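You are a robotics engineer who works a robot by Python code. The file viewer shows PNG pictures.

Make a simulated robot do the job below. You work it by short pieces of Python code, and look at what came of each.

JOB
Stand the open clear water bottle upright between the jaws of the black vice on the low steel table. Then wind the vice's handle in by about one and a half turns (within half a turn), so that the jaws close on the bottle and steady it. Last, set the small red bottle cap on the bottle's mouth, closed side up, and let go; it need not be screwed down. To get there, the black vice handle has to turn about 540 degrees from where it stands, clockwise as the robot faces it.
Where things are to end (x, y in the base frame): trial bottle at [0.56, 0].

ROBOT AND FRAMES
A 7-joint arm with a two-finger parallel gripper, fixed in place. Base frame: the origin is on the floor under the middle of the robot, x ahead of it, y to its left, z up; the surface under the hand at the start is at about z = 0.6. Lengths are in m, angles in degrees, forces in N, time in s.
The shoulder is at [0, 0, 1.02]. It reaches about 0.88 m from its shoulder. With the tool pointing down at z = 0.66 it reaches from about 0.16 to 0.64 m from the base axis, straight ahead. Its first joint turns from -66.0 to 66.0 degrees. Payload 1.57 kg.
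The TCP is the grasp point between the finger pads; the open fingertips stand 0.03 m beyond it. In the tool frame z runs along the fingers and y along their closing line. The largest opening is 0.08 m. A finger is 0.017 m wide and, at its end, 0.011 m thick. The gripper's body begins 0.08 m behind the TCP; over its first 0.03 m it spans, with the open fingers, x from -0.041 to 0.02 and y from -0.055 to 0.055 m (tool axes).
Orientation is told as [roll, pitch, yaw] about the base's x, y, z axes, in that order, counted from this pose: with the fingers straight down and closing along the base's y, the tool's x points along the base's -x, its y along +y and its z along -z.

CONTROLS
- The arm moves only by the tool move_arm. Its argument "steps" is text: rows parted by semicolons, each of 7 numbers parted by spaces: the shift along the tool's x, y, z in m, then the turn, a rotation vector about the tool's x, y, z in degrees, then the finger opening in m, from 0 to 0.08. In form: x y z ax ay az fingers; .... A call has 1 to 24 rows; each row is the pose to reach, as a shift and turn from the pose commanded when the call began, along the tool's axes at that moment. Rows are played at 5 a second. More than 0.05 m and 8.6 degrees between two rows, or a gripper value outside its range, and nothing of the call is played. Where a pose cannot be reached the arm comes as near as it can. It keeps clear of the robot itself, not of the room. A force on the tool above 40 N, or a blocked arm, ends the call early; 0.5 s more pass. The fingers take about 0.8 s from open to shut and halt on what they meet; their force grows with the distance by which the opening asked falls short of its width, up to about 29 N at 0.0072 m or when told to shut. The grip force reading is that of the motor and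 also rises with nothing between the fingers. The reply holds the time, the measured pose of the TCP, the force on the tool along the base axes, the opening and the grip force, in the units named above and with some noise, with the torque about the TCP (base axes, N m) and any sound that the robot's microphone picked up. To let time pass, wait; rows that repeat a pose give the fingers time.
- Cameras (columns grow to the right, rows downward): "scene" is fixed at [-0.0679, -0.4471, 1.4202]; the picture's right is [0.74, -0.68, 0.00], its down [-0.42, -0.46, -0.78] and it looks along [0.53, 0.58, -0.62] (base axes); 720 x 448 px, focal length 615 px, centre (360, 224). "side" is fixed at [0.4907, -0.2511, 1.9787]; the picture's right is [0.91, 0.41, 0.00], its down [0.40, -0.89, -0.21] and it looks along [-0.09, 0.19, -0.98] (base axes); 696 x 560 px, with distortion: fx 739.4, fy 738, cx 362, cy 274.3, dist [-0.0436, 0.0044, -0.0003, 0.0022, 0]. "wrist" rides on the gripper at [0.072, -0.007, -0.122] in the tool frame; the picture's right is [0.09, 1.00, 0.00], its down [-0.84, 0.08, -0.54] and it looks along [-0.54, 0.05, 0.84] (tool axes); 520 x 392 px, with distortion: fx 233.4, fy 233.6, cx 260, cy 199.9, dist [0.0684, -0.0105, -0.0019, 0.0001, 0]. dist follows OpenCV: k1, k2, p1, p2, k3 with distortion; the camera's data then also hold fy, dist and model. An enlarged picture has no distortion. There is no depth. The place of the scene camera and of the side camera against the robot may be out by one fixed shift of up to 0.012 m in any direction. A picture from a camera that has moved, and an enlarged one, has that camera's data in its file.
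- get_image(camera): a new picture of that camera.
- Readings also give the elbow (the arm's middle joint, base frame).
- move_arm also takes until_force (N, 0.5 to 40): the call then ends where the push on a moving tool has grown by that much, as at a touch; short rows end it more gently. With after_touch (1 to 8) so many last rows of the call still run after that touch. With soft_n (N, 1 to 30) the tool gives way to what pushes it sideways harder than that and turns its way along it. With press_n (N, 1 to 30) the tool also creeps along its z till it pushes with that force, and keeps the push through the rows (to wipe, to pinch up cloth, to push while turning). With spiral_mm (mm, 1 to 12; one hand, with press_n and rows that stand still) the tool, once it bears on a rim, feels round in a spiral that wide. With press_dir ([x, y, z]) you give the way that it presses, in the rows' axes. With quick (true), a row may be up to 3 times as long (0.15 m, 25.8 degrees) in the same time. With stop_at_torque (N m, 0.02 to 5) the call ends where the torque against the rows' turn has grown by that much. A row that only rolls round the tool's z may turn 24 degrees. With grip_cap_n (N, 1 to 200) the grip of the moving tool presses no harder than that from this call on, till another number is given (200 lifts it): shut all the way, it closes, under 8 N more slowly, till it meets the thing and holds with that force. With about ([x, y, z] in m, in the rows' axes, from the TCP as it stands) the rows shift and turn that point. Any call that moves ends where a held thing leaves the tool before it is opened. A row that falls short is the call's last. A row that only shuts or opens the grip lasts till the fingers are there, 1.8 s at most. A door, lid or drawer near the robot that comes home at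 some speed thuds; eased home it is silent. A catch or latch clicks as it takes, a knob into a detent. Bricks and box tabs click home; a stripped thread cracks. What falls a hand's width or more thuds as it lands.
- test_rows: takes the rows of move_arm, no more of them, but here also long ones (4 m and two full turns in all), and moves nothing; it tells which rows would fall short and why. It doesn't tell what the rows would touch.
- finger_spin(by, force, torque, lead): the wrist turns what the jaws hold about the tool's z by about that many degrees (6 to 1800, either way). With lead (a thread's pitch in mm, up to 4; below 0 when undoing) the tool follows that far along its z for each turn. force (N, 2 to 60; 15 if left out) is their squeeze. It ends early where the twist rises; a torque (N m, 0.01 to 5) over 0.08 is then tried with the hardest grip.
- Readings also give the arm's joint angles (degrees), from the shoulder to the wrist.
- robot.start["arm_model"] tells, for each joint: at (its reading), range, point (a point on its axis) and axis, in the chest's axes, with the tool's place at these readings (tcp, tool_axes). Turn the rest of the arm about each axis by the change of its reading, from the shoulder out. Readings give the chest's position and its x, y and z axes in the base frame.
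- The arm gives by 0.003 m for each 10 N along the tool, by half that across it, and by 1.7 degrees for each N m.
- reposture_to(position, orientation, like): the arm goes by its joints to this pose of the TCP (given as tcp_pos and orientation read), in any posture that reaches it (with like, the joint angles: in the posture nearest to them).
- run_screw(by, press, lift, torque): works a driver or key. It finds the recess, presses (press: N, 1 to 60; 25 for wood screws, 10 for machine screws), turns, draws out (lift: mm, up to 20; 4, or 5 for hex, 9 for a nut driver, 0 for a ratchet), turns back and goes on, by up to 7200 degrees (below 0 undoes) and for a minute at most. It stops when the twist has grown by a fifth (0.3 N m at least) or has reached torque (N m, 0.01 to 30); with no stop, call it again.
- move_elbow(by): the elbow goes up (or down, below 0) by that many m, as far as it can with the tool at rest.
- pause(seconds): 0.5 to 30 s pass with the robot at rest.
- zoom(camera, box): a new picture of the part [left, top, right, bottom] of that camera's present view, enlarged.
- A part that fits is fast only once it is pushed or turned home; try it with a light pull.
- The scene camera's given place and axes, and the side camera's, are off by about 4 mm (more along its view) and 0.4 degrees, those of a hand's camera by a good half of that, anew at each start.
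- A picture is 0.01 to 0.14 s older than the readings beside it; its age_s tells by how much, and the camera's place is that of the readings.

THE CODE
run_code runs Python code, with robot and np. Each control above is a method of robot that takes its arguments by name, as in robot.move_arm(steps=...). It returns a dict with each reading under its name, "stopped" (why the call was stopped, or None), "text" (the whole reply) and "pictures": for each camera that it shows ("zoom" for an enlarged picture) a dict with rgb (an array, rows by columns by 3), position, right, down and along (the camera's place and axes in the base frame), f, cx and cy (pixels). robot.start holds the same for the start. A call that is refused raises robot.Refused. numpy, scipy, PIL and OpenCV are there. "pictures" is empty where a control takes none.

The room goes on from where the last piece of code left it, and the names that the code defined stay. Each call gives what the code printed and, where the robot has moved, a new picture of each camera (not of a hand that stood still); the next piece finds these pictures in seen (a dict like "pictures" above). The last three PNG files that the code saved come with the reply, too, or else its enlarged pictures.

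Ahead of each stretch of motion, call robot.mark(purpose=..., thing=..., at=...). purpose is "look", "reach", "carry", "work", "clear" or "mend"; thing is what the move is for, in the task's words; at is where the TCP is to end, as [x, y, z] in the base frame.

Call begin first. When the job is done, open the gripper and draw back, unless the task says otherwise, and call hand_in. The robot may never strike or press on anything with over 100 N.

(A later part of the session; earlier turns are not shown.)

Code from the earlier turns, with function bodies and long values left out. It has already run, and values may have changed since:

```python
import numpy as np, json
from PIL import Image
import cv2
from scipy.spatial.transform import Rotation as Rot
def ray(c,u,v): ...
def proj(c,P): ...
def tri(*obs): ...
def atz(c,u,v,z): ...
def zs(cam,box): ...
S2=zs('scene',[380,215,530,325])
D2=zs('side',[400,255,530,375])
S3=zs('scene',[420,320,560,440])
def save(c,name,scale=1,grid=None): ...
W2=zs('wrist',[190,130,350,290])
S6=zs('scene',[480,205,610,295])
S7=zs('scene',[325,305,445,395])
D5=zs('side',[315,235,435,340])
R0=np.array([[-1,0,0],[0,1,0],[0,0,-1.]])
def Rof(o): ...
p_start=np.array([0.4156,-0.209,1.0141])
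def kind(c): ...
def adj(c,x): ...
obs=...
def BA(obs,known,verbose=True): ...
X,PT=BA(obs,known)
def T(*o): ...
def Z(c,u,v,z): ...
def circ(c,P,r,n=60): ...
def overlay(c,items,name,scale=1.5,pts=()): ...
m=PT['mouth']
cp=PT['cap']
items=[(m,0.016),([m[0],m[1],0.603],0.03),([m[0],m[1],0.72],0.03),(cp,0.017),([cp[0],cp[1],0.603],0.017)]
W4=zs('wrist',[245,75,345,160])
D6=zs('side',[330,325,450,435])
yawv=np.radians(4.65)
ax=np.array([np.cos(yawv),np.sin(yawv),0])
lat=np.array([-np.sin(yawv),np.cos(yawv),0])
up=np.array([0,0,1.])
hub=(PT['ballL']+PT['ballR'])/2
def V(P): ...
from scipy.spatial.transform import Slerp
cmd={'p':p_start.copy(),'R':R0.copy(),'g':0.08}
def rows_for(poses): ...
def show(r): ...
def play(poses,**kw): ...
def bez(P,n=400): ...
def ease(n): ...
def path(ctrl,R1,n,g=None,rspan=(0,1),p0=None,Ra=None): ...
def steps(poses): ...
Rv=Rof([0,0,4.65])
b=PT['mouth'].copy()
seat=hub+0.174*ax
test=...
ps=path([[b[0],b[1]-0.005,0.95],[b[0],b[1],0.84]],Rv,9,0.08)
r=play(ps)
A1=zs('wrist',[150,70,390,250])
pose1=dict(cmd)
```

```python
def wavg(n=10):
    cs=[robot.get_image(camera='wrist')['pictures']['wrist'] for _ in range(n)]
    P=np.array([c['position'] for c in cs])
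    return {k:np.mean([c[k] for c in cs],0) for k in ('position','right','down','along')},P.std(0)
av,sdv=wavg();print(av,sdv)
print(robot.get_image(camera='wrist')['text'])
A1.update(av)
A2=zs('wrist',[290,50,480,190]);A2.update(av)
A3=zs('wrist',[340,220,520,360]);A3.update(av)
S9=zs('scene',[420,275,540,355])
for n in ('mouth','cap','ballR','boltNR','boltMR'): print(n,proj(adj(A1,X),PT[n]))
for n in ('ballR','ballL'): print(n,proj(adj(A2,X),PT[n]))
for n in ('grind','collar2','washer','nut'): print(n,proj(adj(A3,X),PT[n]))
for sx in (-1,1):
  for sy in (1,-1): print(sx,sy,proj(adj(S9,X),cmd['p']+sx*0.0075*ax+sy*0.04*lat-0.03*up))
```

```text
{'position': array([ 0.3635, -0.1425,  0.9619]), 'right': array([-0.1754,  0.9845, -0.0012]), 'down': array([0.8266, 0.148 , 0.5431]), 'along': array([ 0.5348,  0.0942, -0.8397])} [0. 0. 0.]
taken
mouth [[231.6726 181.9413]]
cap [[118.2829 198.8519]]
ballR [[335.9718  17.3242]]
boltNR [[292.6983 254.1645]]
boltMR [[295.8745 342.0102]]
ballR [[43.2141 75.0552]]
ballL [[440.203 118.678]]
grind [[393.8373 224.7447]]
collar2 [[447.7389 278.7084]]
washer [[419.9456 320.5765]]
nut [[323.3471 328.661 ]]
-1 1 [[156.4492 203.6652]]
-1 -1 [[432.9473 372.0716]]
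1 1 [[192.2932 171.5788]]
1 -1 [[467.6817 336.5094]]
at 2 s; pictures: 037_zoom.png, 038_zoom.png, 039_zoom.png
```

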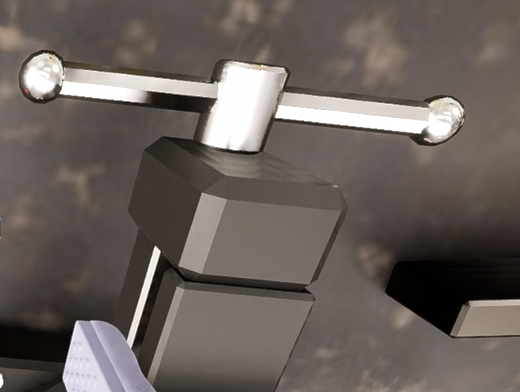

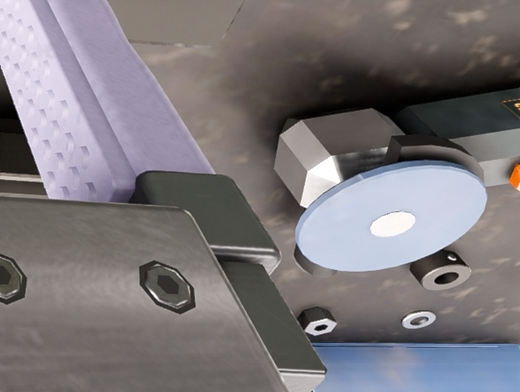

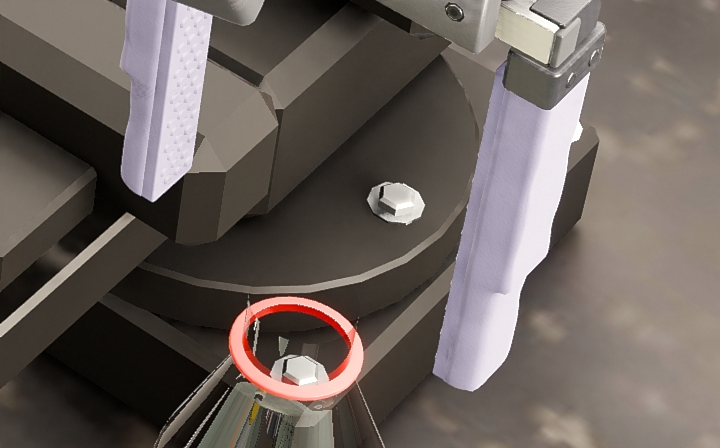

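```python
obs['mouth'].append((A1,232.3,182.5));obs['ballR'].append((A2,41.5,76));obs['ballL'].append((A2,439.5,120.5))
obs['boltNR'].append((A1,292.5,254));obs['boltMR'].append((A1,296,342))
obs['grind'].append((A3,393,224));obs['collar2'].append((A3,446.5,278));obs['washer'].append((A3,419,320.5));obs['nut'].append((A3,321.5,327.5))
hw=0.0075
known=[(S6,137,210,p_start+[-hw,0.04,-0.03]),(S6,180,184,p_start+[hw,0.04,-0.03]),
(W2,373,88,p_start+[-hw,0.04,-0.03]),(W2,362,133,p_start+[hw,0.04,-0.03]),(W2,87,63,p_start+[-hw,-0.04,-0.03]),(W2,90,106,p_start+[hw,-0.04,-0.03]),
(S6,452,396,p_start+[-hw,-0.04,-0.03]),
(S9,153,202,cmd['p']-hw*ax+0.04*lat-0.03*up),(S9,191,170,cmd['p']+hw*ax+0.04*lat-0.03*up),(S9,433,372,cmd['p']-hw*ax-0.04*lat-0.03*up)]
X,PT=BA(obs,known)
b=PT['mouth'].copy();hub=(PT['ballL']+PT['ballR'])/2
if np.linalg.norm(b[:2]-cmd['p'][:2])<0.003:
    ps=path([[b[0],b[1],0.725]],Rv,8,0.08)
    ps.append((ps[-1][0],Rv,0.0))
    r=play(ps,grip_cap_n=14)
```

```text
cost 20.5317924718171 82 x/sig [ 0.0302  0.3139  0.4361  1.2583  1.3049 -0.5324 -0.1511 -0.3051  0.0721
  0.297  -0.1671 -0.0142  1.5693  0.2907  1.0507 -0.2318 -0.0741 -0.4306
 -0.1816  0.0127  0.8054]
mouth [ 0.4374 -0.1291  0.7799] [0.0008 0.0005 0.0013] [[-0.8, 0.0], [0.1, 0.3], [0.3, 0.1], [-0.3, 0.0]]
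cap [ 0.5307 -0.1986  0.6161] [0.0011 0.0007 0.002 ] [[0.2, 0.1], [-0.1, 0.1], [0.3, 0.1]]
ballL [0.3724 0.0595 0.6901] [0.0008 0.001  0.0015] [[-0.6, -2.1], [0.5, -0.7], [-0.7, -0.1], [-0.2, -0.4]]
ballR [ 0.3844 -0.0901  0.6894] [0.0007 0.0007 0.0015] [[0.8, 0.0], [0.2, 0.5], [-0.4, -0.3], [0.7, 0.0]]
boltFR [ 0.678  -0.0596  0.6485] [0.0014 0.001  0.0019] [[0.4, 0.5], [-0.1, 0.3], [1.1, 0.3]]
boltNR [ 0.5352 -0.0712  0.6485] [0.0011 0.0008 0.002 ] [[0.0, 0.6], [0.3, -0.2], [0.0, 0.1]]
boltMR [ 0.5956 -0.0561  0.669 ] [0.0012 0.0008 0.0016] [[0.2, 0.1], [0.1, -0.6], [-0.2, 0.0]]
collar [ 0.7212 -0.3     0.6146] [0.0017 0.001  0.0022] [[0.6, 0.1], [-0.0, -0.5], [0.5, -0.0]]
reddisc [ 0.8783 -0.2422  0.6057] [0.0021 0.0013 0.0024] [[-0.1, -0.2], [0.0, 0.1], [-0.1, -0.5]]
bluedisc [ 0.7804 -0.1726  0.6119] [0.0018 0.0011 0.0022] [[-0.5, 0.3], [-0.1, 0.2], [-0.3, 1.4]]
reddisc2 [ 0.9935 -0.0779  0.6112] [0.0025 0.0016 0.0026] [[-1.0, -1.3], [-0.0, 0.5], [-0.3, -0.7]]
grind [0.6905 0.3253 0.6832] [0.0017 0.0018 0.0016] [[0.0, 0.0], [-0.1, -0.2], [-0.0, -0.2], [-0.1, 0.2]]
switch [0.6464 0.4192 0.6684] [0.0018 0.0022 0.002 ] [[-0.2, 0.4], [0.3, 0.6], [0.5, 0.1]]
collar2 [0.8289 0.5325 0.618 ] [0.0024 0.0027 0.002 ] [[0.5, 0.1], [-0.4, -1.2], [-1.1, 0.3], [0.2, 0.1]]
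washer [0.9159 0.5815 0.6052] [0.0038 0.0044 0.0027] [[0.3, -0.4], [-0.1, -0.2], [0.2, -0.2]]
nut [0.9238 0.4723 0.6183] [0.004  0.0041 0.0028] [[-0.1, -0.1], [-0.5, 0.1], [0.3, -0.1]]
fjL [0.5845 0.0592 0.7689] [0.0012 0.001  0.0015] [[-0.8, 0.6], [-0.1, 0.9], [0.4, 0.8]]
fjR [ 0.5941 -0.0584  0.7689] [0.0012 0.0009 0.0015] [[1.3, 0.4], [-0.0, -1.7]]
{'stopped': None, 'clock': 5.2, 'tcp_pos': [0.4376, -0.1303, 0.7262], 'orientation': [0.0, 0.0, 4.7], 'contact_force': [-0.5, 0.0, 0.7], 'moment': [-0.02, 0.01, -0.01], 'opening': 0.0634, 'grasp_force': 10.3, 'joint angles': [16.5, 41.3, 28.6, 84.6, 0.0, 25.5, -21.2]}
["joints allow a turn about the tool's z of: [190.0, -150.0]"]
at 5 s; pictures: scene, wrist, side
```

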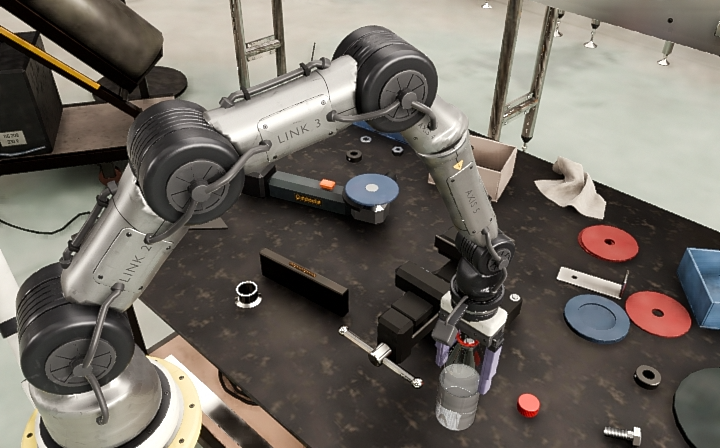

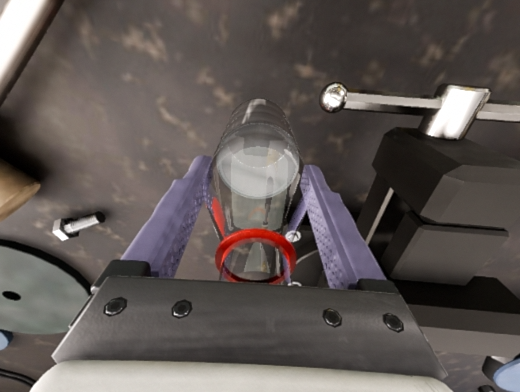

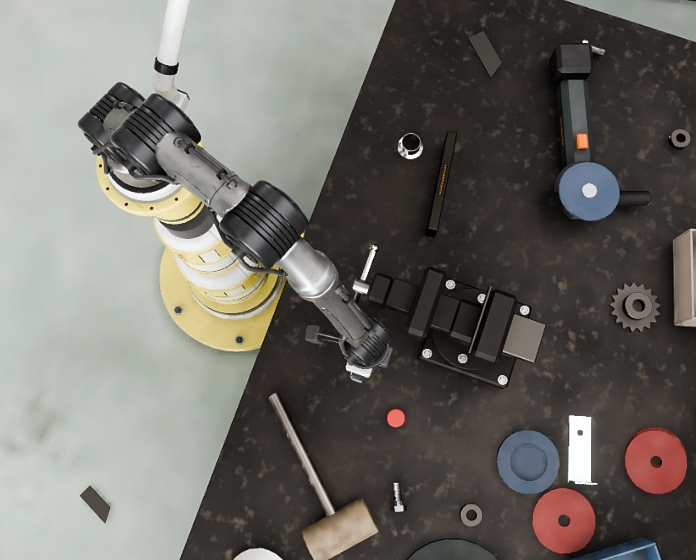

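```python
G1=zs('wrist',[170,170,350,305])
print('mov jaw face',V(Z(D2,263,106,.761)),V(Z(D2,171,372,.761)),'plate',V(Z(D2,458,152,.767)),V(Z(D2,357,459,.767)),V(PT['fjL']),V(PT['fjR']))
print('body',V(Z(D2,333,220,.724)),V(Z(D2,287,354,.724)))
seat=hub+0.1738*ax-0.0008*lat
print(seat)
ps=path([[b[0],b[1],0.93],[b[0],b[1],0.98],[seat[0],seat[1],0.97],[seat[0],seat[1],0.908]],Rv,20,0.0)
print(steps(ps))
worst=1
for p,_,_ in ps:
    a,l,z=V(p);dx=max(0.097-a,a-0.138,0);dy=max(abs(l)-0.06,0)
    h=max(np.hypot(dx,dy)-0.0325,0);v=max(z-0.125-0.769,0);worst=min(worst,np.hypot(h,v));print(np.round([a,l,z,h,v],3))
print(worst)
if worst>0.012:
    robot.mark(purpose='carry',thing='open clear water bottle',at=[seat[0],seat[1],0.849])
    r=play(ps)
    C1=zs('scene',[390,150,540,300]);C2=zs('wrist',[160,60,360,210])
```

```text
mov jaw face [0.1379 0.0497 0.761 ] [ 0.1371 -0.0535  0.761 ] plate [0.2091 0.0555 0.767 ] [ 0.2085 -0.0619  0.767 ] [0.2115 0.0575 0.7689] [ 0.2115 -0.0604  0.7689]
body [0.1772 0.0262 0.724 ] [ 0.1766 -0.0272  0.724 ]
[ 0.5517 -0.002   0.6898]
(np.float64(0.02938506073686838), np.float64(0.0))
[ 0.05  -0.118  0.727  0.042  0.   ]
[ 0.05  -0.118  0.734  0.042  0.   ]
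[ 0.05  -0.118  0.746  0.042  0.   ]
[ 0.05  -0.118  0.761  0.042  0.   ]
[ 0.05  -0.118  0.78   0.042  0.   ]
[ 0.05  -0.118  0.803  0.042  0.   ]
[ 0.051 -0.117  0.828  0.041  0.   ]
[ 0.053 -0.115  0.855  0.038  0.   ]
[ 0.057 -0.111  0.883  0.033  0.   ]
[ 0.064 -0.104  0.911  0.022  0.017]
[ 0.077 -0.092  0.934  0.005  0.04 ]
[ 0.095 -0.075  0.949  0.     0.055]
[ 0.114 -0.057  0.954  0.     0.06 ]
[ 0.133 -0.04   0.952  0.     0.058]
[ 0.148 -0.025  0.946  0.     0.052]
[ 0.161 -0.013  0.938  0.     0.044]
[ 0.169 -0.005  0.927  0.     0.033]
[ 0.173 -0.002  0.917  0.002  0.023]
[ 0.174 -0.001  0.91   0.003  0.016]
[ 0.174 -0.001  0.908  0.003  0.014]
0.014383671297690333
{'stopped': None, 'clock': 9.7, 'tcp_pos': [0.5515, -0.0016, 0.909], 'orientation': [0.0, 0.1, 4.7], 'contact_force': [0.4, 0.5, -3.8], 'moment': [-0.02, 0.01, -0.02], 'opening': 0.0634, 'grasp_force': 15.3, 'joint angles': [0.2, 40.9, 12.1, 66.7, 0.0, 60.3, -5.0]}
["joints allow a turn about the tool's z of: [170.0, -160.0]"]
at 10 s; pictures: scene, wrist, side, 042_zoom.png, 044_zoom.png, 045_zoom.png
```

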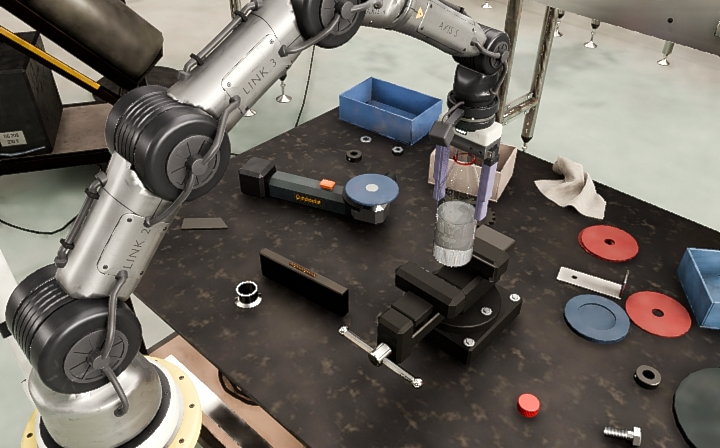

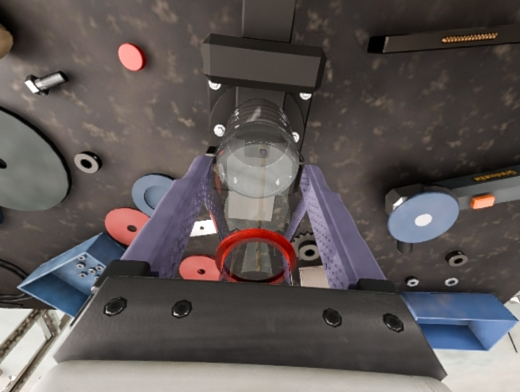

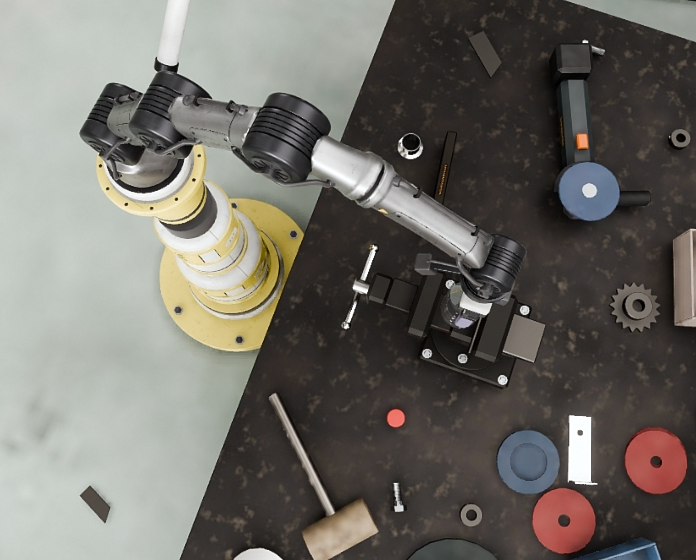

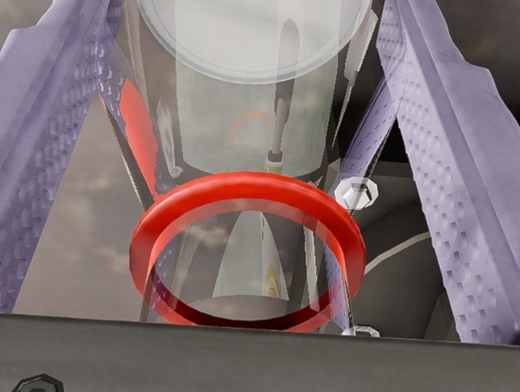

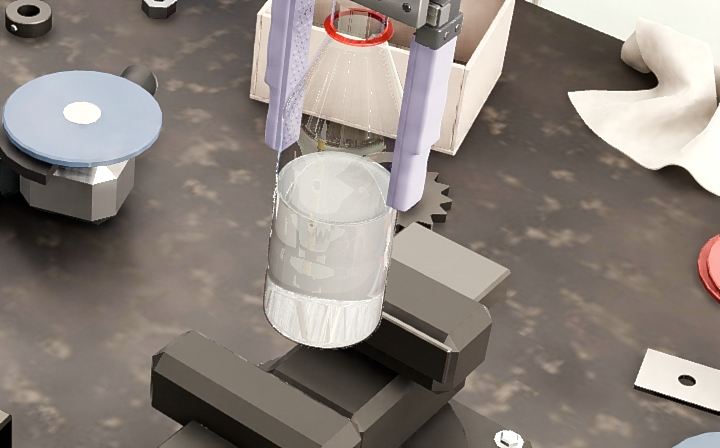

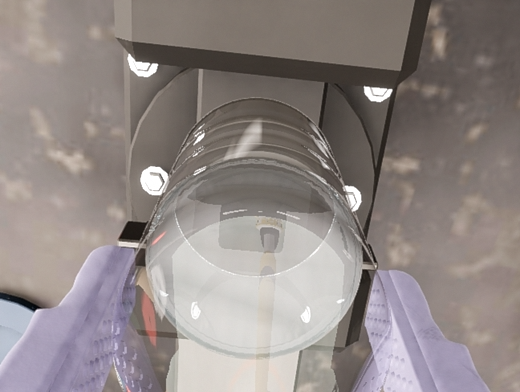

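```python
print('mov jaw face (wrist)',V(Z(C2,134,60,.761)),V(Z(C2,397,86,.761)))
print('plate face top (wrist)',V(Z(C2,118,241,.768)),V(Z(C2,377,264,.768)),'back',V(Z(C2,118,246,.768)),V(Z(C2,377,269,.768)))
for z in (0.783,0.787,0.79): print('bottle near edge',z,V(Z(C2,252,97,z)))
p=cmd['p']
items=[([p[0],p[1],p[2]-0.122],0.0318),([p[0],p[1],p[2]+0.055],0.016)]
overlay(C1,items,'a.png');overlay(C2,items[:1],'b.png',2)
```

```text
mov jaw face (wrist) [ 0.1383 -0.052   0.761 ] [0.1377 0.0532 0.761 ]
plate face top (wrist) [ 0.2119 -0.059   0.768 ] [0.2116 0.0588 0.768 ] back [ 0.2143 -0.059   0.768 ] [0.2141 0.0593 0.768 ]
bottle near edge 0.783 [ 0.1437 -0.0046  0.783 ]
bottle near edge 0.787 [ 0.143  -0.0046  0.787 ]
bottle near edge 0.79 [ 0.1425 -0.0046  0.79  ]
at 10 s; pictures: a.png, b.png
```

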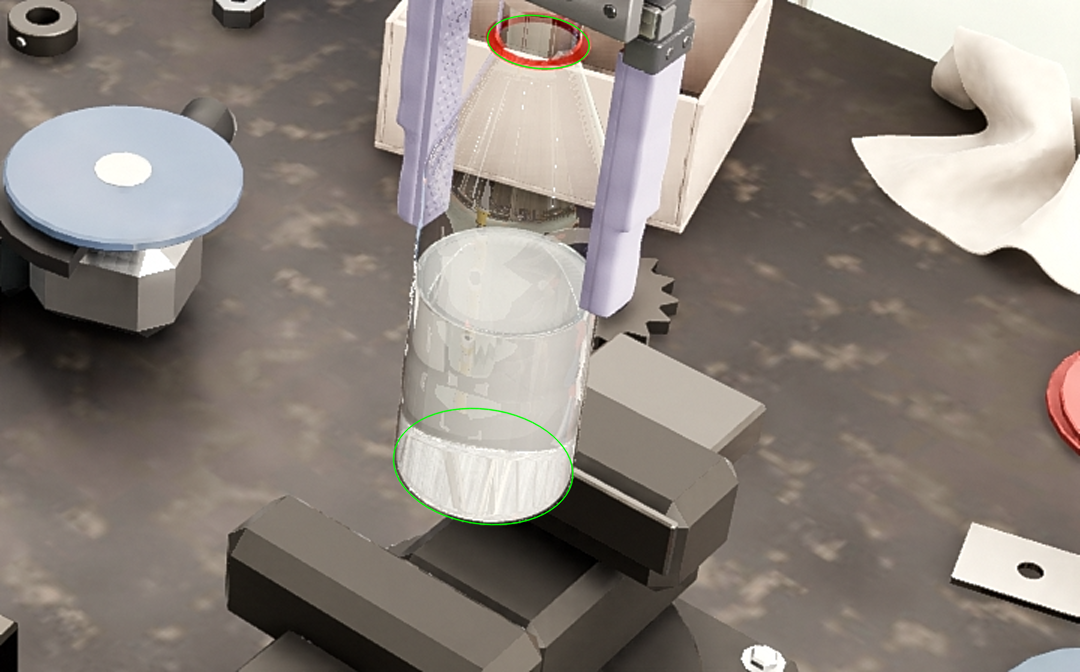

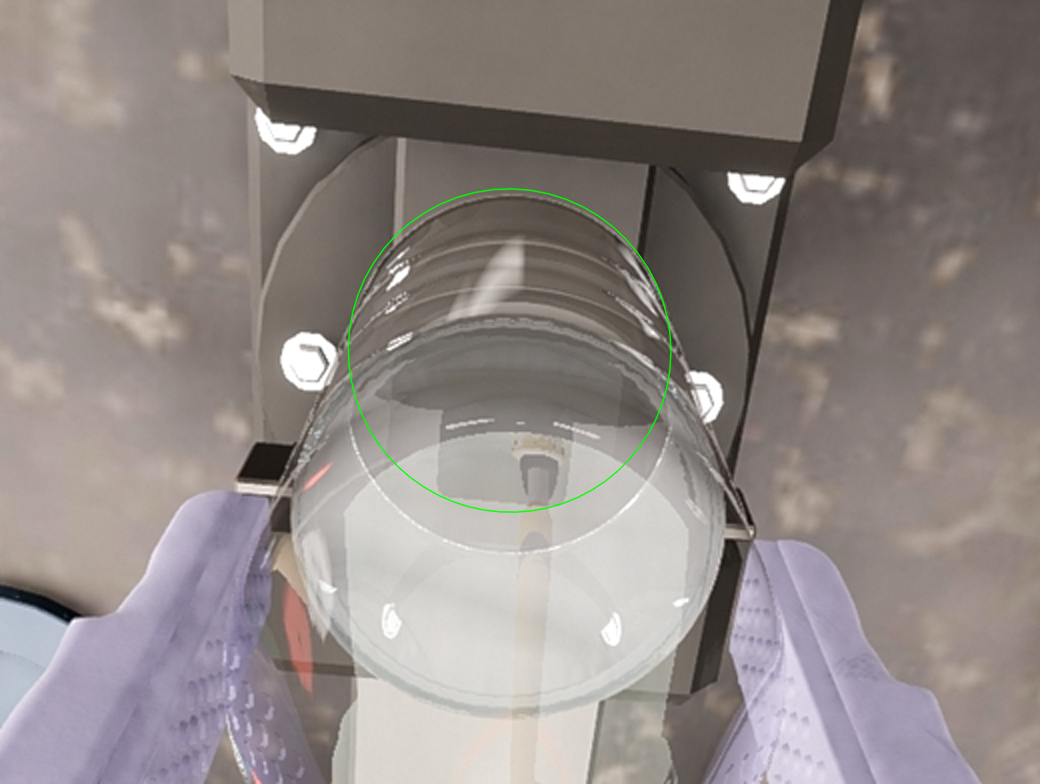

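```python
seat=hub+0.1745*ax-0.0003*lat
zsq=[0.904,0.899,0.894,0.889,0.884,0.879,0.874,0.869,0.864,0.859,0.855,0.852,0.850,0.848,0.8465,0.845,0.8435,0.842]
p0=cmd['p'].copy()
ps=[(np.r_[p0[:2]+(seat[:2]-p0[:2])*min(1,(i+1)/3),z],Rv,0.0) for i,z in enumerate(zsq)]
r=play(ps,until_force=4)
C3=zs('scene',[390,170,540,320])
```

```text
{'stopped': "stopped in row 17: the force on the tool changed by as much as was asked; the commanded pose now lies on the row's line, as far along as the tool got", 'clock': 13.5, 'tcp_pos': [0.5529, -0.0008, 0.849], 'orientation': [0.0, 0.1, 4.7], 'contact_force': [0.3, -0.5, -1.6], 'moment': [0.0, 0.01, 0.03], 'opening': 0.0634, 'grasp_force': 14.8, 'joint angles': [0.1, 44.4, 15.3, 67.2, 0.0, 53.3, -4.9]}
["joints allow a turn about the tool's z of: [170.0, -160.0]", "stopped in row 17: the force on the tool changed by as much as was asked; the commanded pose now lies on the row's line, as far along as the tool got"]
at 14 s; pictures: scene, wrist, side, 048_zoom.png
```

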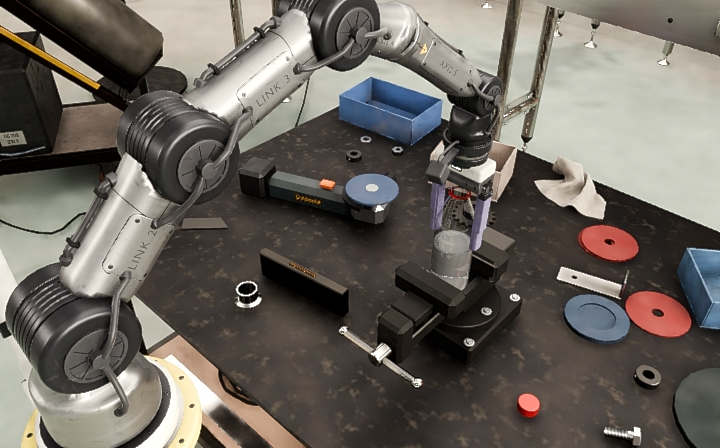

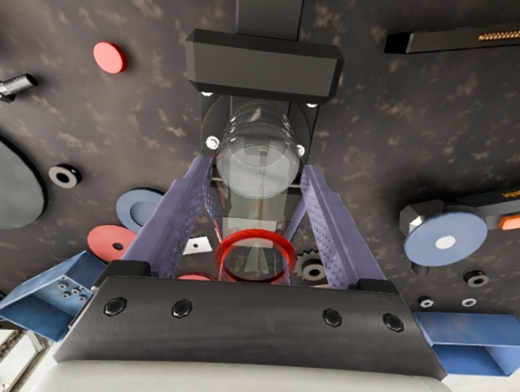

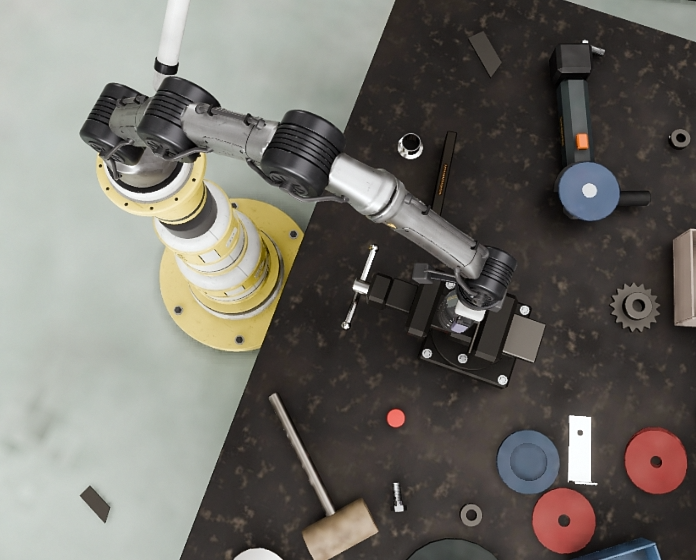

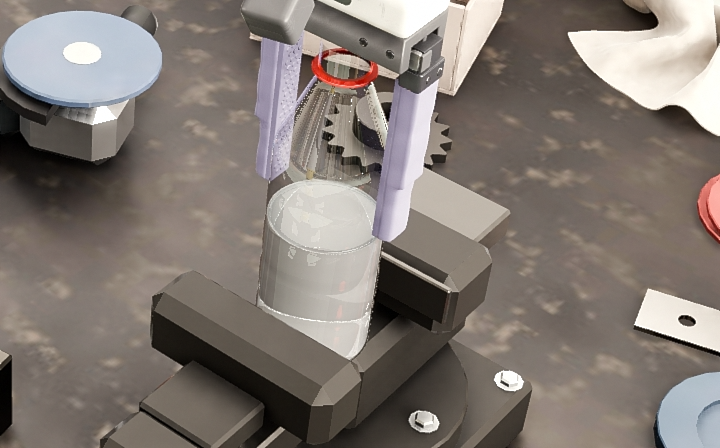

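```python
camT=pose1['R'].T@(A1['position']-pose1['p']);MT=pose1['R'].T@np.stack([A1['right'],A1['down'],A1['along']],1)
def true_tcp():
    c=robot.get_image(camera='wrist')['pictures']['wrist']
    R=Rot.from_matrix(np.stack([c['right'],c['down'],c['along']],1)@np.linalg.inv(MT)).as_matrix()
    return c['position']-R@camT,R
tp,tR=true_tcp();print(tp,Rot.from_matrix(tR@R0.T).as_euler('xyz',degrees=True),seat)
cmd.update(p=np.array([seat[0],seat[1],tp[2]+0.0003]),R=Rv)
p0=cmd['p'].copy()
back=p0-0.075*ax+0.02*up
robot.mark(purpose='clear',thing='open clear water bottle',at=back.tolist())
ps=[(p0,Rv,0.08)]+path([p0-0.02*ax+0.02*up,back],Rv,5,0.08)
print(steps(ps));r=play(ps)
Rh=Rof([0,0,4.65-90]);RAD=0.075;OFF=0.018
def ballpos(th,a=0.0): t=np.radians(th);return hub+RAD*(np.cos(t)*lat+np.sin(t)*up)+a*ax
g1=ballpos(0.3)+OFF*up
robot.mark(purpose='reach',thing='black vice handle',at=g1.tolist())
ps=path([g1+0.03*ax+0.155*up,g1+0.11*up,g1],Rh,17,lambda t:max(0.036,0.08-0.044*t/0.6),rspan=(0,0.85))
print(steps(ps));r=play(ps)
print(true_tcp()[0],g1)
H1=zs('scene',[300,275,450,395]);H2=zs('wrist',[190,110,340,260]);H3=zs('side',[390,240,530,370])
```

```text
[ 0.5543 -0.0015  0.8487] [0.0992 0.0659 4.5739] [ 0.5523 -0.0015  0.6898]
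(np.float64(0.02451161825038046), np.float64(0.0))
{'stopped': None, 'clock': 15.3, 'tcp_pos': [0.4785, -0.0089, 0.8682], 'orientation': [0.0, 0.0, 4.7], 'contact_force': [0.3, -0.3, -0.6], 'moment': [0.0, 0.01, 0.04], 'opening': 0.08, 'grasp_force': 0.1, 'joint angles': [0.9, 29.3, 21.6, 84.2, 0.0, 44.8, -5.7]}
["joints allow a turn about the tool's z of: [170.0, -160.0]"]
(np.float64(0.02180258625098667), np.float64(7.9875883087209))
{'stopped': None, 'clock': 19.1, 'tcp_pos': [0.3732, 0.06, 0.7069], 'orientation': [-0.2, -0.1, -84.9], 'contact_force': [-1.0, 0.7, -0.2], 'moment': [-0.02, 0.02, 0.02], 'opening': 0.036, 'grasp_force': 0.1, 'joint angles': [-9.1, 32.8, 39.3, 95.0, 0.0, 13.2, 94.1]}
["joints allow a turn about the tool's z of: [70.0, -260.0]"]
[0.3728 0.0585 0.7074] [0.3723 0.0594 0.7082]
at 19 s; pictures: scene, wrist, side, 054_zoom.png, 055_zoom.png, 056_zoom.png
```

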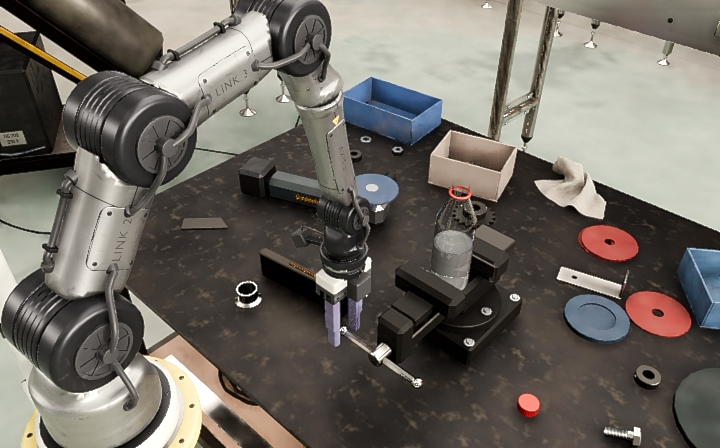

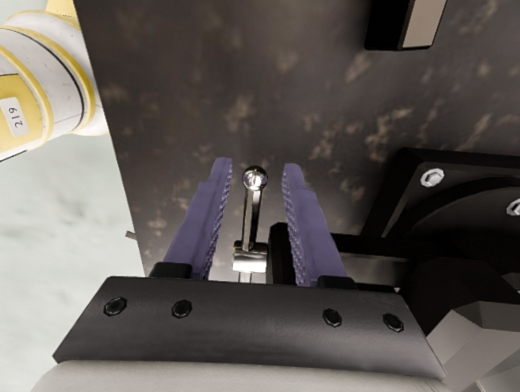

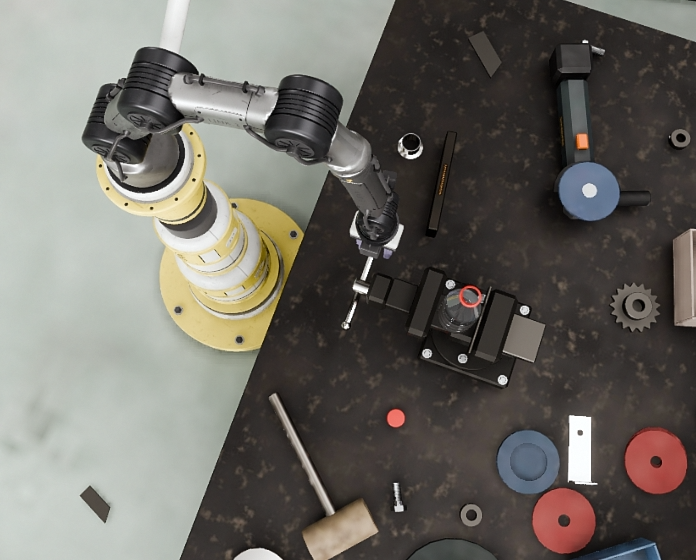

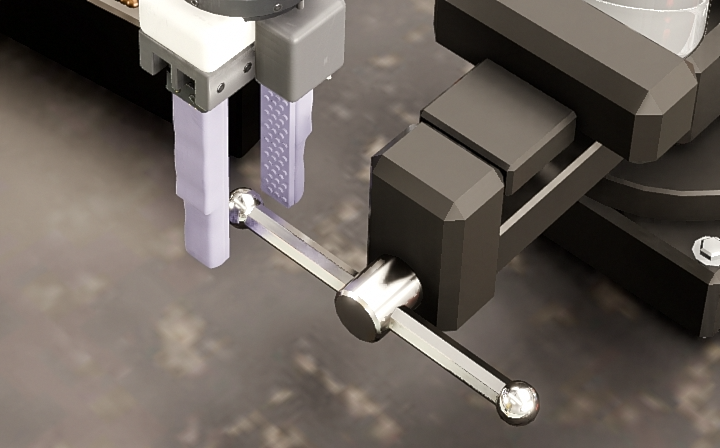

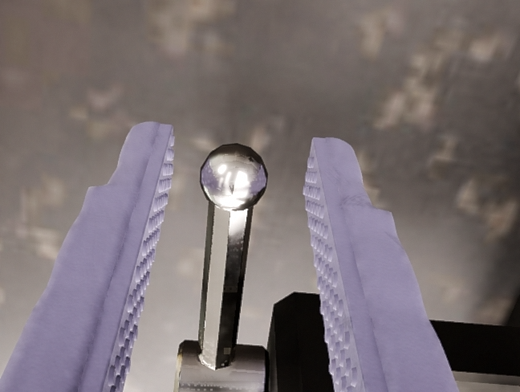

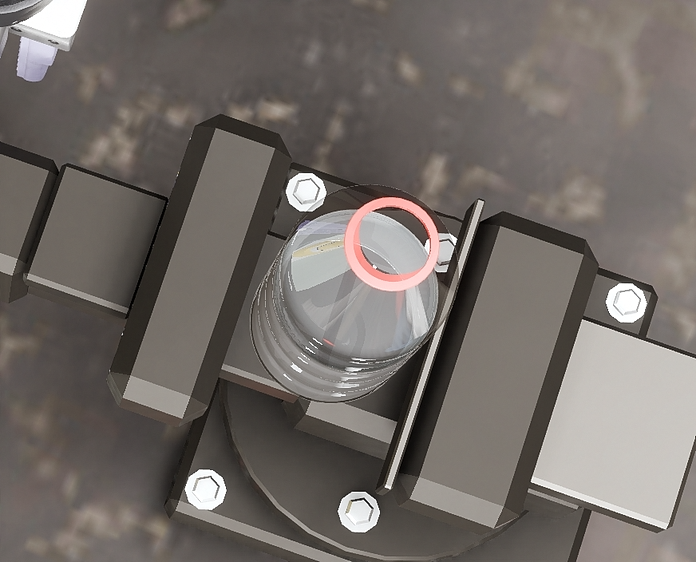

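```python
print(proj(adj(H2,X),PT['ballL']),(234,177))
print(T((H2,234,177),(S7,153.5,128),(D5,344,71),(A2,439.5,120.5)),PT['ballL'])
def redfit(c,box,thr=35):
    im=c['rgb'].astype(int);x0,y0,x1,y1=box
    m=((im[...,0]-np.maximum(im[...,1],im[...,2]))>thr).astype(np.uint8);mm=np.zeros_like(m);mm[y0:y1,x0:x1]=m[y0:y1,x0:x1]
    mm=cv2.morphologyEx(mm,cv2.MORPH_CLOSE,np.ones((3,3),np.uint8))
    cs,_=cv2.findContours(mm,cv2.RETR_EXTERNAL,cv2.CHAIN_APPROX_NONE);cn=max(cs,key=cv2.contourArea)
    return cv2.fitEllipse(cn)
H4=zs('scene',[400,165,520,245])
e1=redfit(H3,(330,180,460,310));e2=redfit(H4,(250,80,470,260));print(e1,e2)
ring0=T((H3,*e1[0]),(H4,*e2[0]));print(ring0,V(ring0[0]))
```

```text
[[235.4482 174.4849]] (234, 177)
(array([0.3722, 0.059 , 0.6903]), array([0.0002, 0.0005, 0.0002, 0.0004])) [0.3724 0.0595 0.6901]
((391.3155517578125, 242.91842651367188), (93.58561706542969, 96.06842041015625), 117.00940704345703) ((361.8511047363281, 156.2290802001953), (76.96595764160156, 131.19125366210938), 93.45988464355469)
(array([ 0.5517, -0.0019,  0.9046]), array([0.0004, 0.0004])) [ 0.1738 -0.0007  0.9046]
at 19 s; pictures: 058_zoom.png
```

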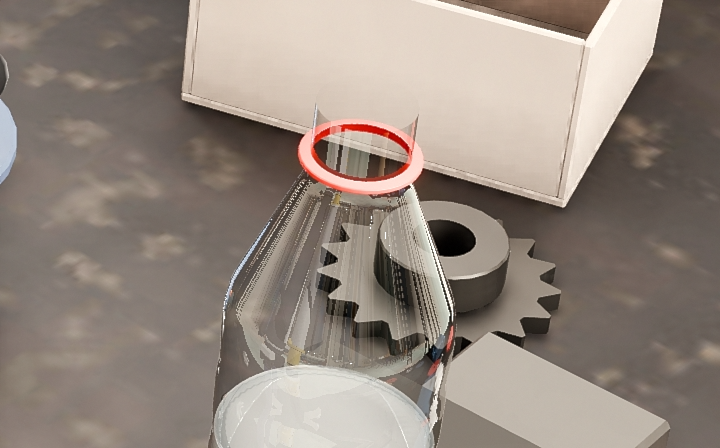

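```python
LEAD=0.006
def crank(t0,t1,n,a0,lead=None,prof=None):
    lead=LEAD if lead is None else lead
    s=ease(n) if prof is None else prof
    return [(ballpos(t0+(t1-t0)*si,a0+lead*(t1-t0)*si/360)+OFF*up,Rh,0.0) for si in s]
robot.mark(purpose='work',thing='black vice handle',at=(ballpos(180,0.003)+OFF*up).tolist())
ps=[(cmd['p'].copy(),Rh,0.0)]+crank(0.3,90,9,-0.0004)
print(steps(ps));r=play(ps,grip_cap_n=20)
print(true_tcp()[0],cmd['p'])
J1=zs('scene',[300,275,450,395]);J2=zs('wrist',[190,110,340,260]);J3=zs('side',[390,240,530,370])
```

```text
(np.float64(0.020328181135297434), np.float64(1.5876601514636264e-14))
{'stopped': None, 'clock': 22.4, 'tcp_pos': [0.3788, -0.0155, 0.7824], 'orientation': [-0.1, 0.2, -85.6], 'contact_force': [-3.4, 0.3, 0.4], 'moment': [0.12, 0.08, 0.02], 'opening': 0.0176, 'grasp_force': 17.1, 'joint angles': [2.3, 23.1, 35.3, 99.9, 0.1, 21.9, 83.1]}
["joints allow a turn about the tool's z of: [90.0, -250.0]"]
[ 0.3775 -0.0175  0.7824] [ 0.3795 -0.0152  0.7828]
at 23 s; pictures: scene, wrist, side, 061_zoom.png, 062_zoom.png, 063_zoom.png
```

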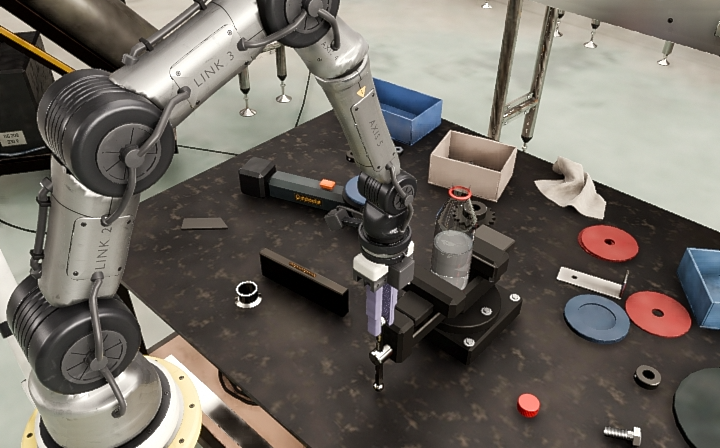

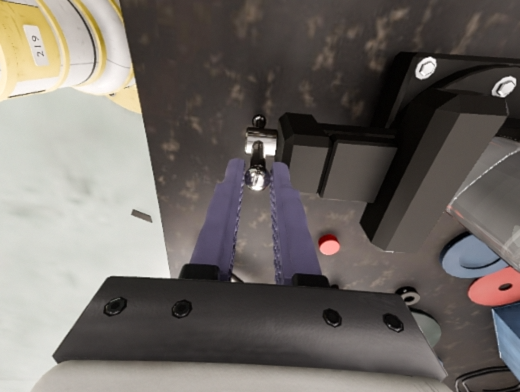

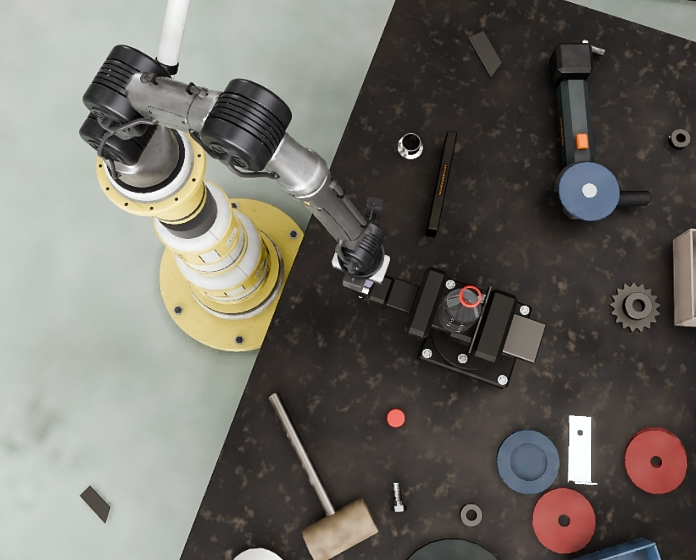

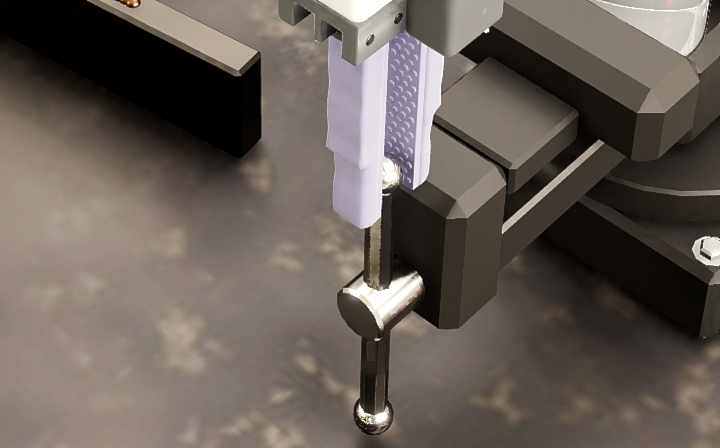

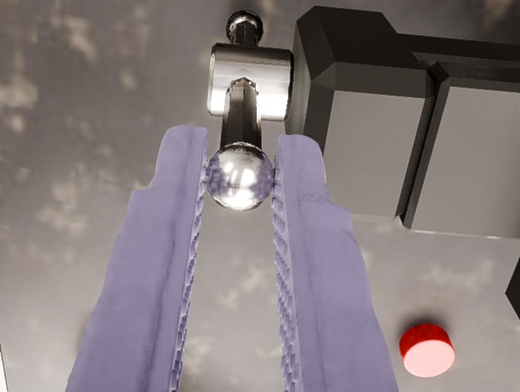

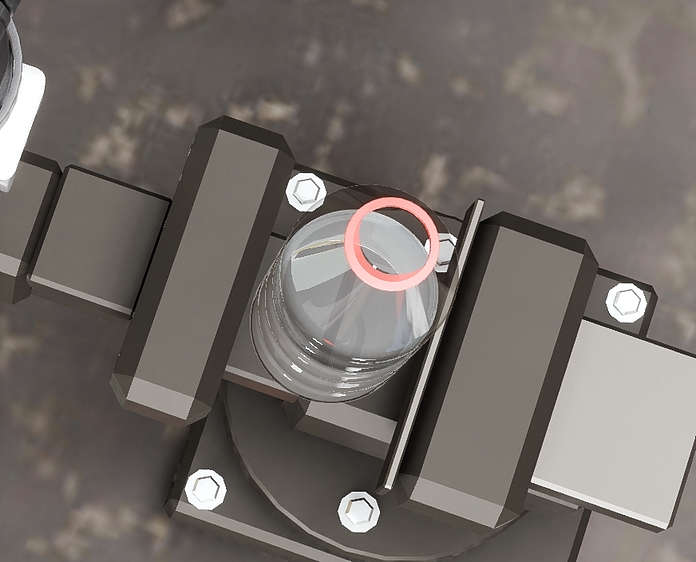

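```python
def jawshift(c,ref=None,box=(95,100,300,440)):
    ref=H3 if ref is None else ref
    g0=cv2.cvtColor(ref['rgb'],cv2.COLOR_RGB2GRAY).astype(np.float32);g1=cv2.cvtColor(c['rgb'],cv2.COLOR_RGB2GRAY).astype(np.float32)
    out=[]
    for x0,y0,x1,y1 in ((190,112,280,160),(110,362,200,415)):
        t=g0[y0:y1,x0:x1];m=cv2.matchTemplate(g1[y0-5:y1+25,x0-5:x1+40],t,cv2.TM_CCOEFF_NORMED)
        m=cv2.resize(m,None,fx=8,fy=8,interpolation=cv2.INTER_CUBIC);_,mx,_,loc=cv2.minMaxLoc(m)
        dx=(loc[0]+.5)/8-.5-5;dy=(loc[1]+.5)/8-.5-5
        out.append((round(float((Z(ref,x0+dx,y0+dy,.769)-Z(ref,x0,y0,.769))@ax),5),round(mx,2)))
    return out
print(jawshift(J3))
ps=crank(90,180,9,0.0007)
r=play(ps)
def regrip(a):
    p0=cmd['p'].copy();g=ballpos(0,a)+OFF*up
    robot.mark(purpose='reach',thing='black vice handle',at=g.tolist())
    ps=[(p0,Rh,0.034)]+path([p0+0.125*up,g+0.125*up,g],Rh,12,0.034)
    for p,_,_ in ps: print(np.round(V(p-0.03*up),3),end=' ')
    print(steps(ps));return play(ps)
if not r['stopped'] and r['opening']>0.015:
    r=regrip(0.0023)
    print(true_tcp()[0],cmd['p'])
J1=zs('scene',[300,275,450,395]);J2=zs('wrist',[190,110,340,260]);J3=zs('side',[390,240,530,370]);print(jawshift(J3))
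```

```text
[(0.00142, 0.98), (0.00149, 0.99)]
{'stopped': None, 'clock': 24.6, 'tcp_pos': [0.3858, -0.0904, 0.7083], 'orientation': [-0.1, 0.1, -85.5], 'contact_force': [-4.3, -0.8, 0.3], 'moment': [0.02, 0.04, -0.04], 'opening': 0.0177, 'grasp_force': 17.7, 'joint angles': [13.2, 34.6, 37.9, 91.7, -0.1, 15.9, 72.5]}
["joints allow a turn about the tool's z of: [100.0, -240.0]"]
[ 0.002 -0.075  0.678] [ 0.002 -0.075  0.682] [ 0.002 -0.074  0.696] [ 0.002 -0.069  0.716] [ 0.002 -0.057  0.741] [ 0.002 -0.033  0.763] [ 0.002 -0.     0.772] [0.002 0.033 0.763] [0.002 0.057 0.741] [0.002 0.069 0.716] [0.002 0.074 0.696] [0.002 0.075 0.682] [0.002 0.075 0.678] (np.float64(0.03434545071330751), np.float64(1.0181373827863204e-14))
{'stopped': None, 'clock': 28.2, 'tcp_pos': [0.3744, 0.0603, 0.7076], 'orientation': [-0.1, 0.1, -85.5], 'contact_force': [-0.3, -0.2, 0.2], 'moment': [0.0, -0.01, 0.03], 'opening': 0.0335, 'grasp_force': 0.1, 'joint angles': [-9.2, 32.5, 40.1, 93.9, -0.1, 13.7, 94.8]}
["joints allow a turn about the tool's z of: [70.0, -260.0]"]
[0.3754 0.0586 0.707 ] [0.3746 0.0596 0.7078]
[(0.00296, 0.96), (0.00299, 0.99)]
at 28 s; pictures: scene, wrist, side, 068_zoom.png, 069_zoom.png, 070_zoom.png
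```

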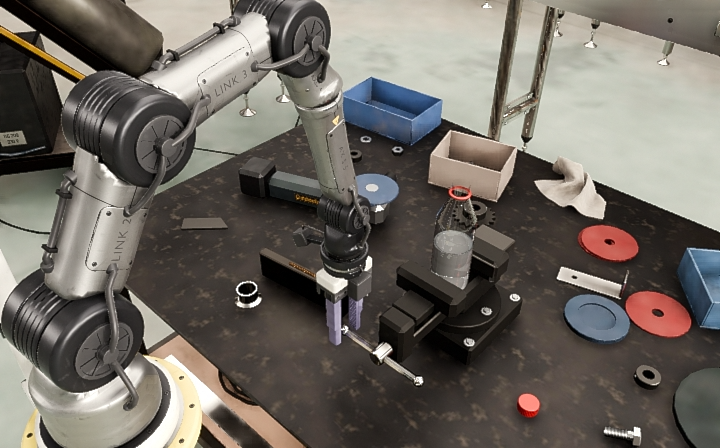

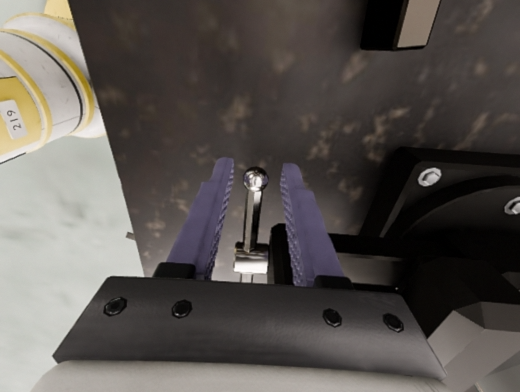

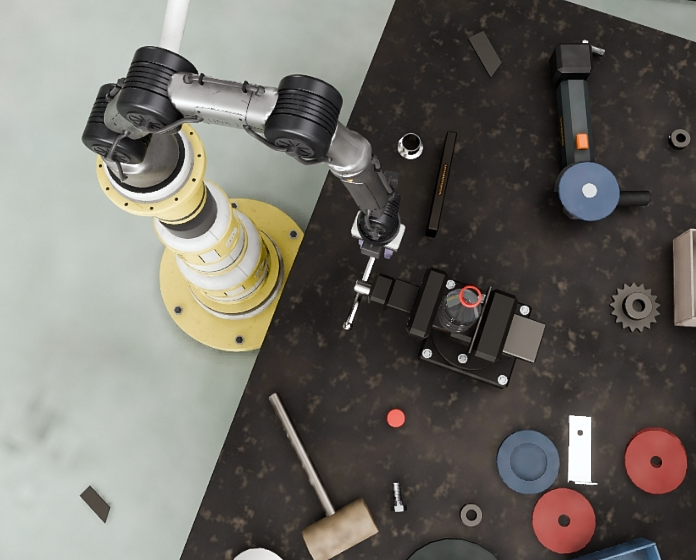

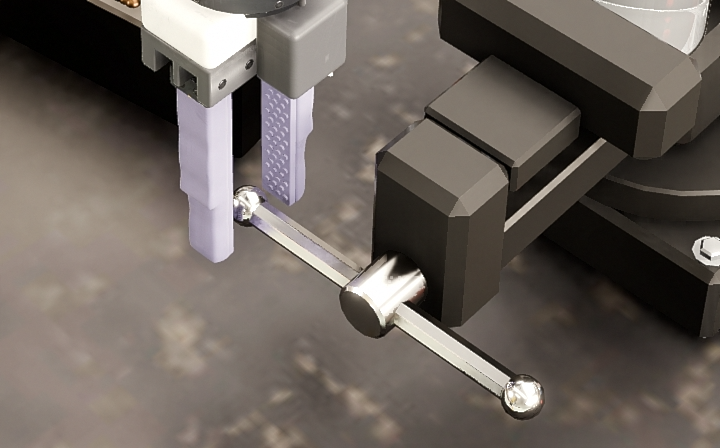

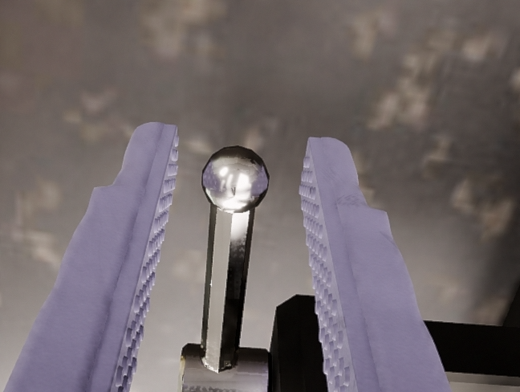

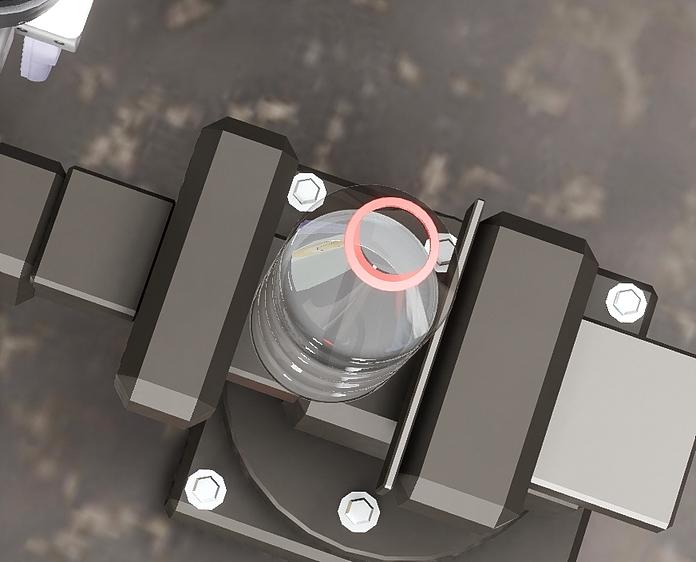

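```python
robot.mark(purpose='work',thing='black vice handle',at=(ballpos(180,0.005)+OFF*up).tolist())
ps=[(cmd['p'].copy(),Rh,0.0)]+crank(0,180,15,0.0018)
print(steps(ps));r=play(ps)
if not r['stopped'] and r['opening']>0.015:
    r=regrip(0.0048)
    print(true_tcp()[0],cmd['p'])
def ringpos():
    a=zs('scene',[400,165,520,245]);d=zs('side',[390,240,530,370])
    e1=redfit(d,(330,180,480,320));e2=redfit(a,(250,80,490,260))
    P=T((d,*e1[0]),(a,*e2[0]));print('ring',P,V(P[0]),'jaw',jawshift(d));return P[0],a,d
_,K1,K2=ringpos()
J1=zs('scene',[300,275,450,395]);J2=zs('wrist',[190,110,340,260])
```

```text
(np.float64(0.02452043003078633), np.float64(1.0181373827863204e-14))
{'stopped': None, 'clock': 32.4, 'tcp_pos': [0.3886, -0.09, 0.7066], 'orientation': [-0.4, 0.1, -85.5], 'contact_force': [-2.8, -0.9, 0.8], 'moment': [0.03, 0.08, 0.0], 'opening': 0.0179, 'grasp_force': 18.0, 'joint angles': [13.0, 34.7, 38.5, 90.2, -0.1, 17.1, 72.6]}
["joints allow a turn about the tool's z of: [100.0, -240.0]"]
[ 0.005 -0.075  0.678] [ 0.005 -0.075  0.682] [ 0.005 -0.074  0.696] [ 0.005 -0.069  0.716] [ 0.005 -0.057  0.741] [ 0.005 -0.033  0.763] [0.005 0.    0.772] [0.005 0.033 0.763] [0.005 0.057 0.741] [0.005 0.069 0.716] [0.005 0.074 0.696] [0.005 0.075 0.682] [0.005 0.075 0.678] (np.float64(0.03434544728226781), np.float64(1.0181373827863204e-14))
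{'stopped': None, 'clock': 35.5, 'tcp_pos': [0.3766, 0.0603, 0.7071], 'orientation': [0.1, -0.1, -85.6], 'contact_force': [-0.2, 0.1, 0.0], 'moment': [-0.03, 0.02, 0.0], 'opening': 0.0339, 'grasp_force': 0.1, 'joint angles': [-9.0, 32.0, 41.0, 93.1, 0.2, 13.7, 94.3]}
["joints allow a turn about the tool's z of: [70.0, -260.0]"]
[0.3776 0.0575 0.707 ] [0.3771 0.0598 0.7078]
ring (array([ 0.553 , -0.0019,  0.9046]), array([0.0004, 0.0004])) [ 0.1752 -0.0008  0.9046] jaw [(0.00595, 0.94), (0.00597, 0.99)]
at 36 s; pictures: scene, wrist, side, 076_zoom.png, 077_zoom.png, 078_zoom.png
```

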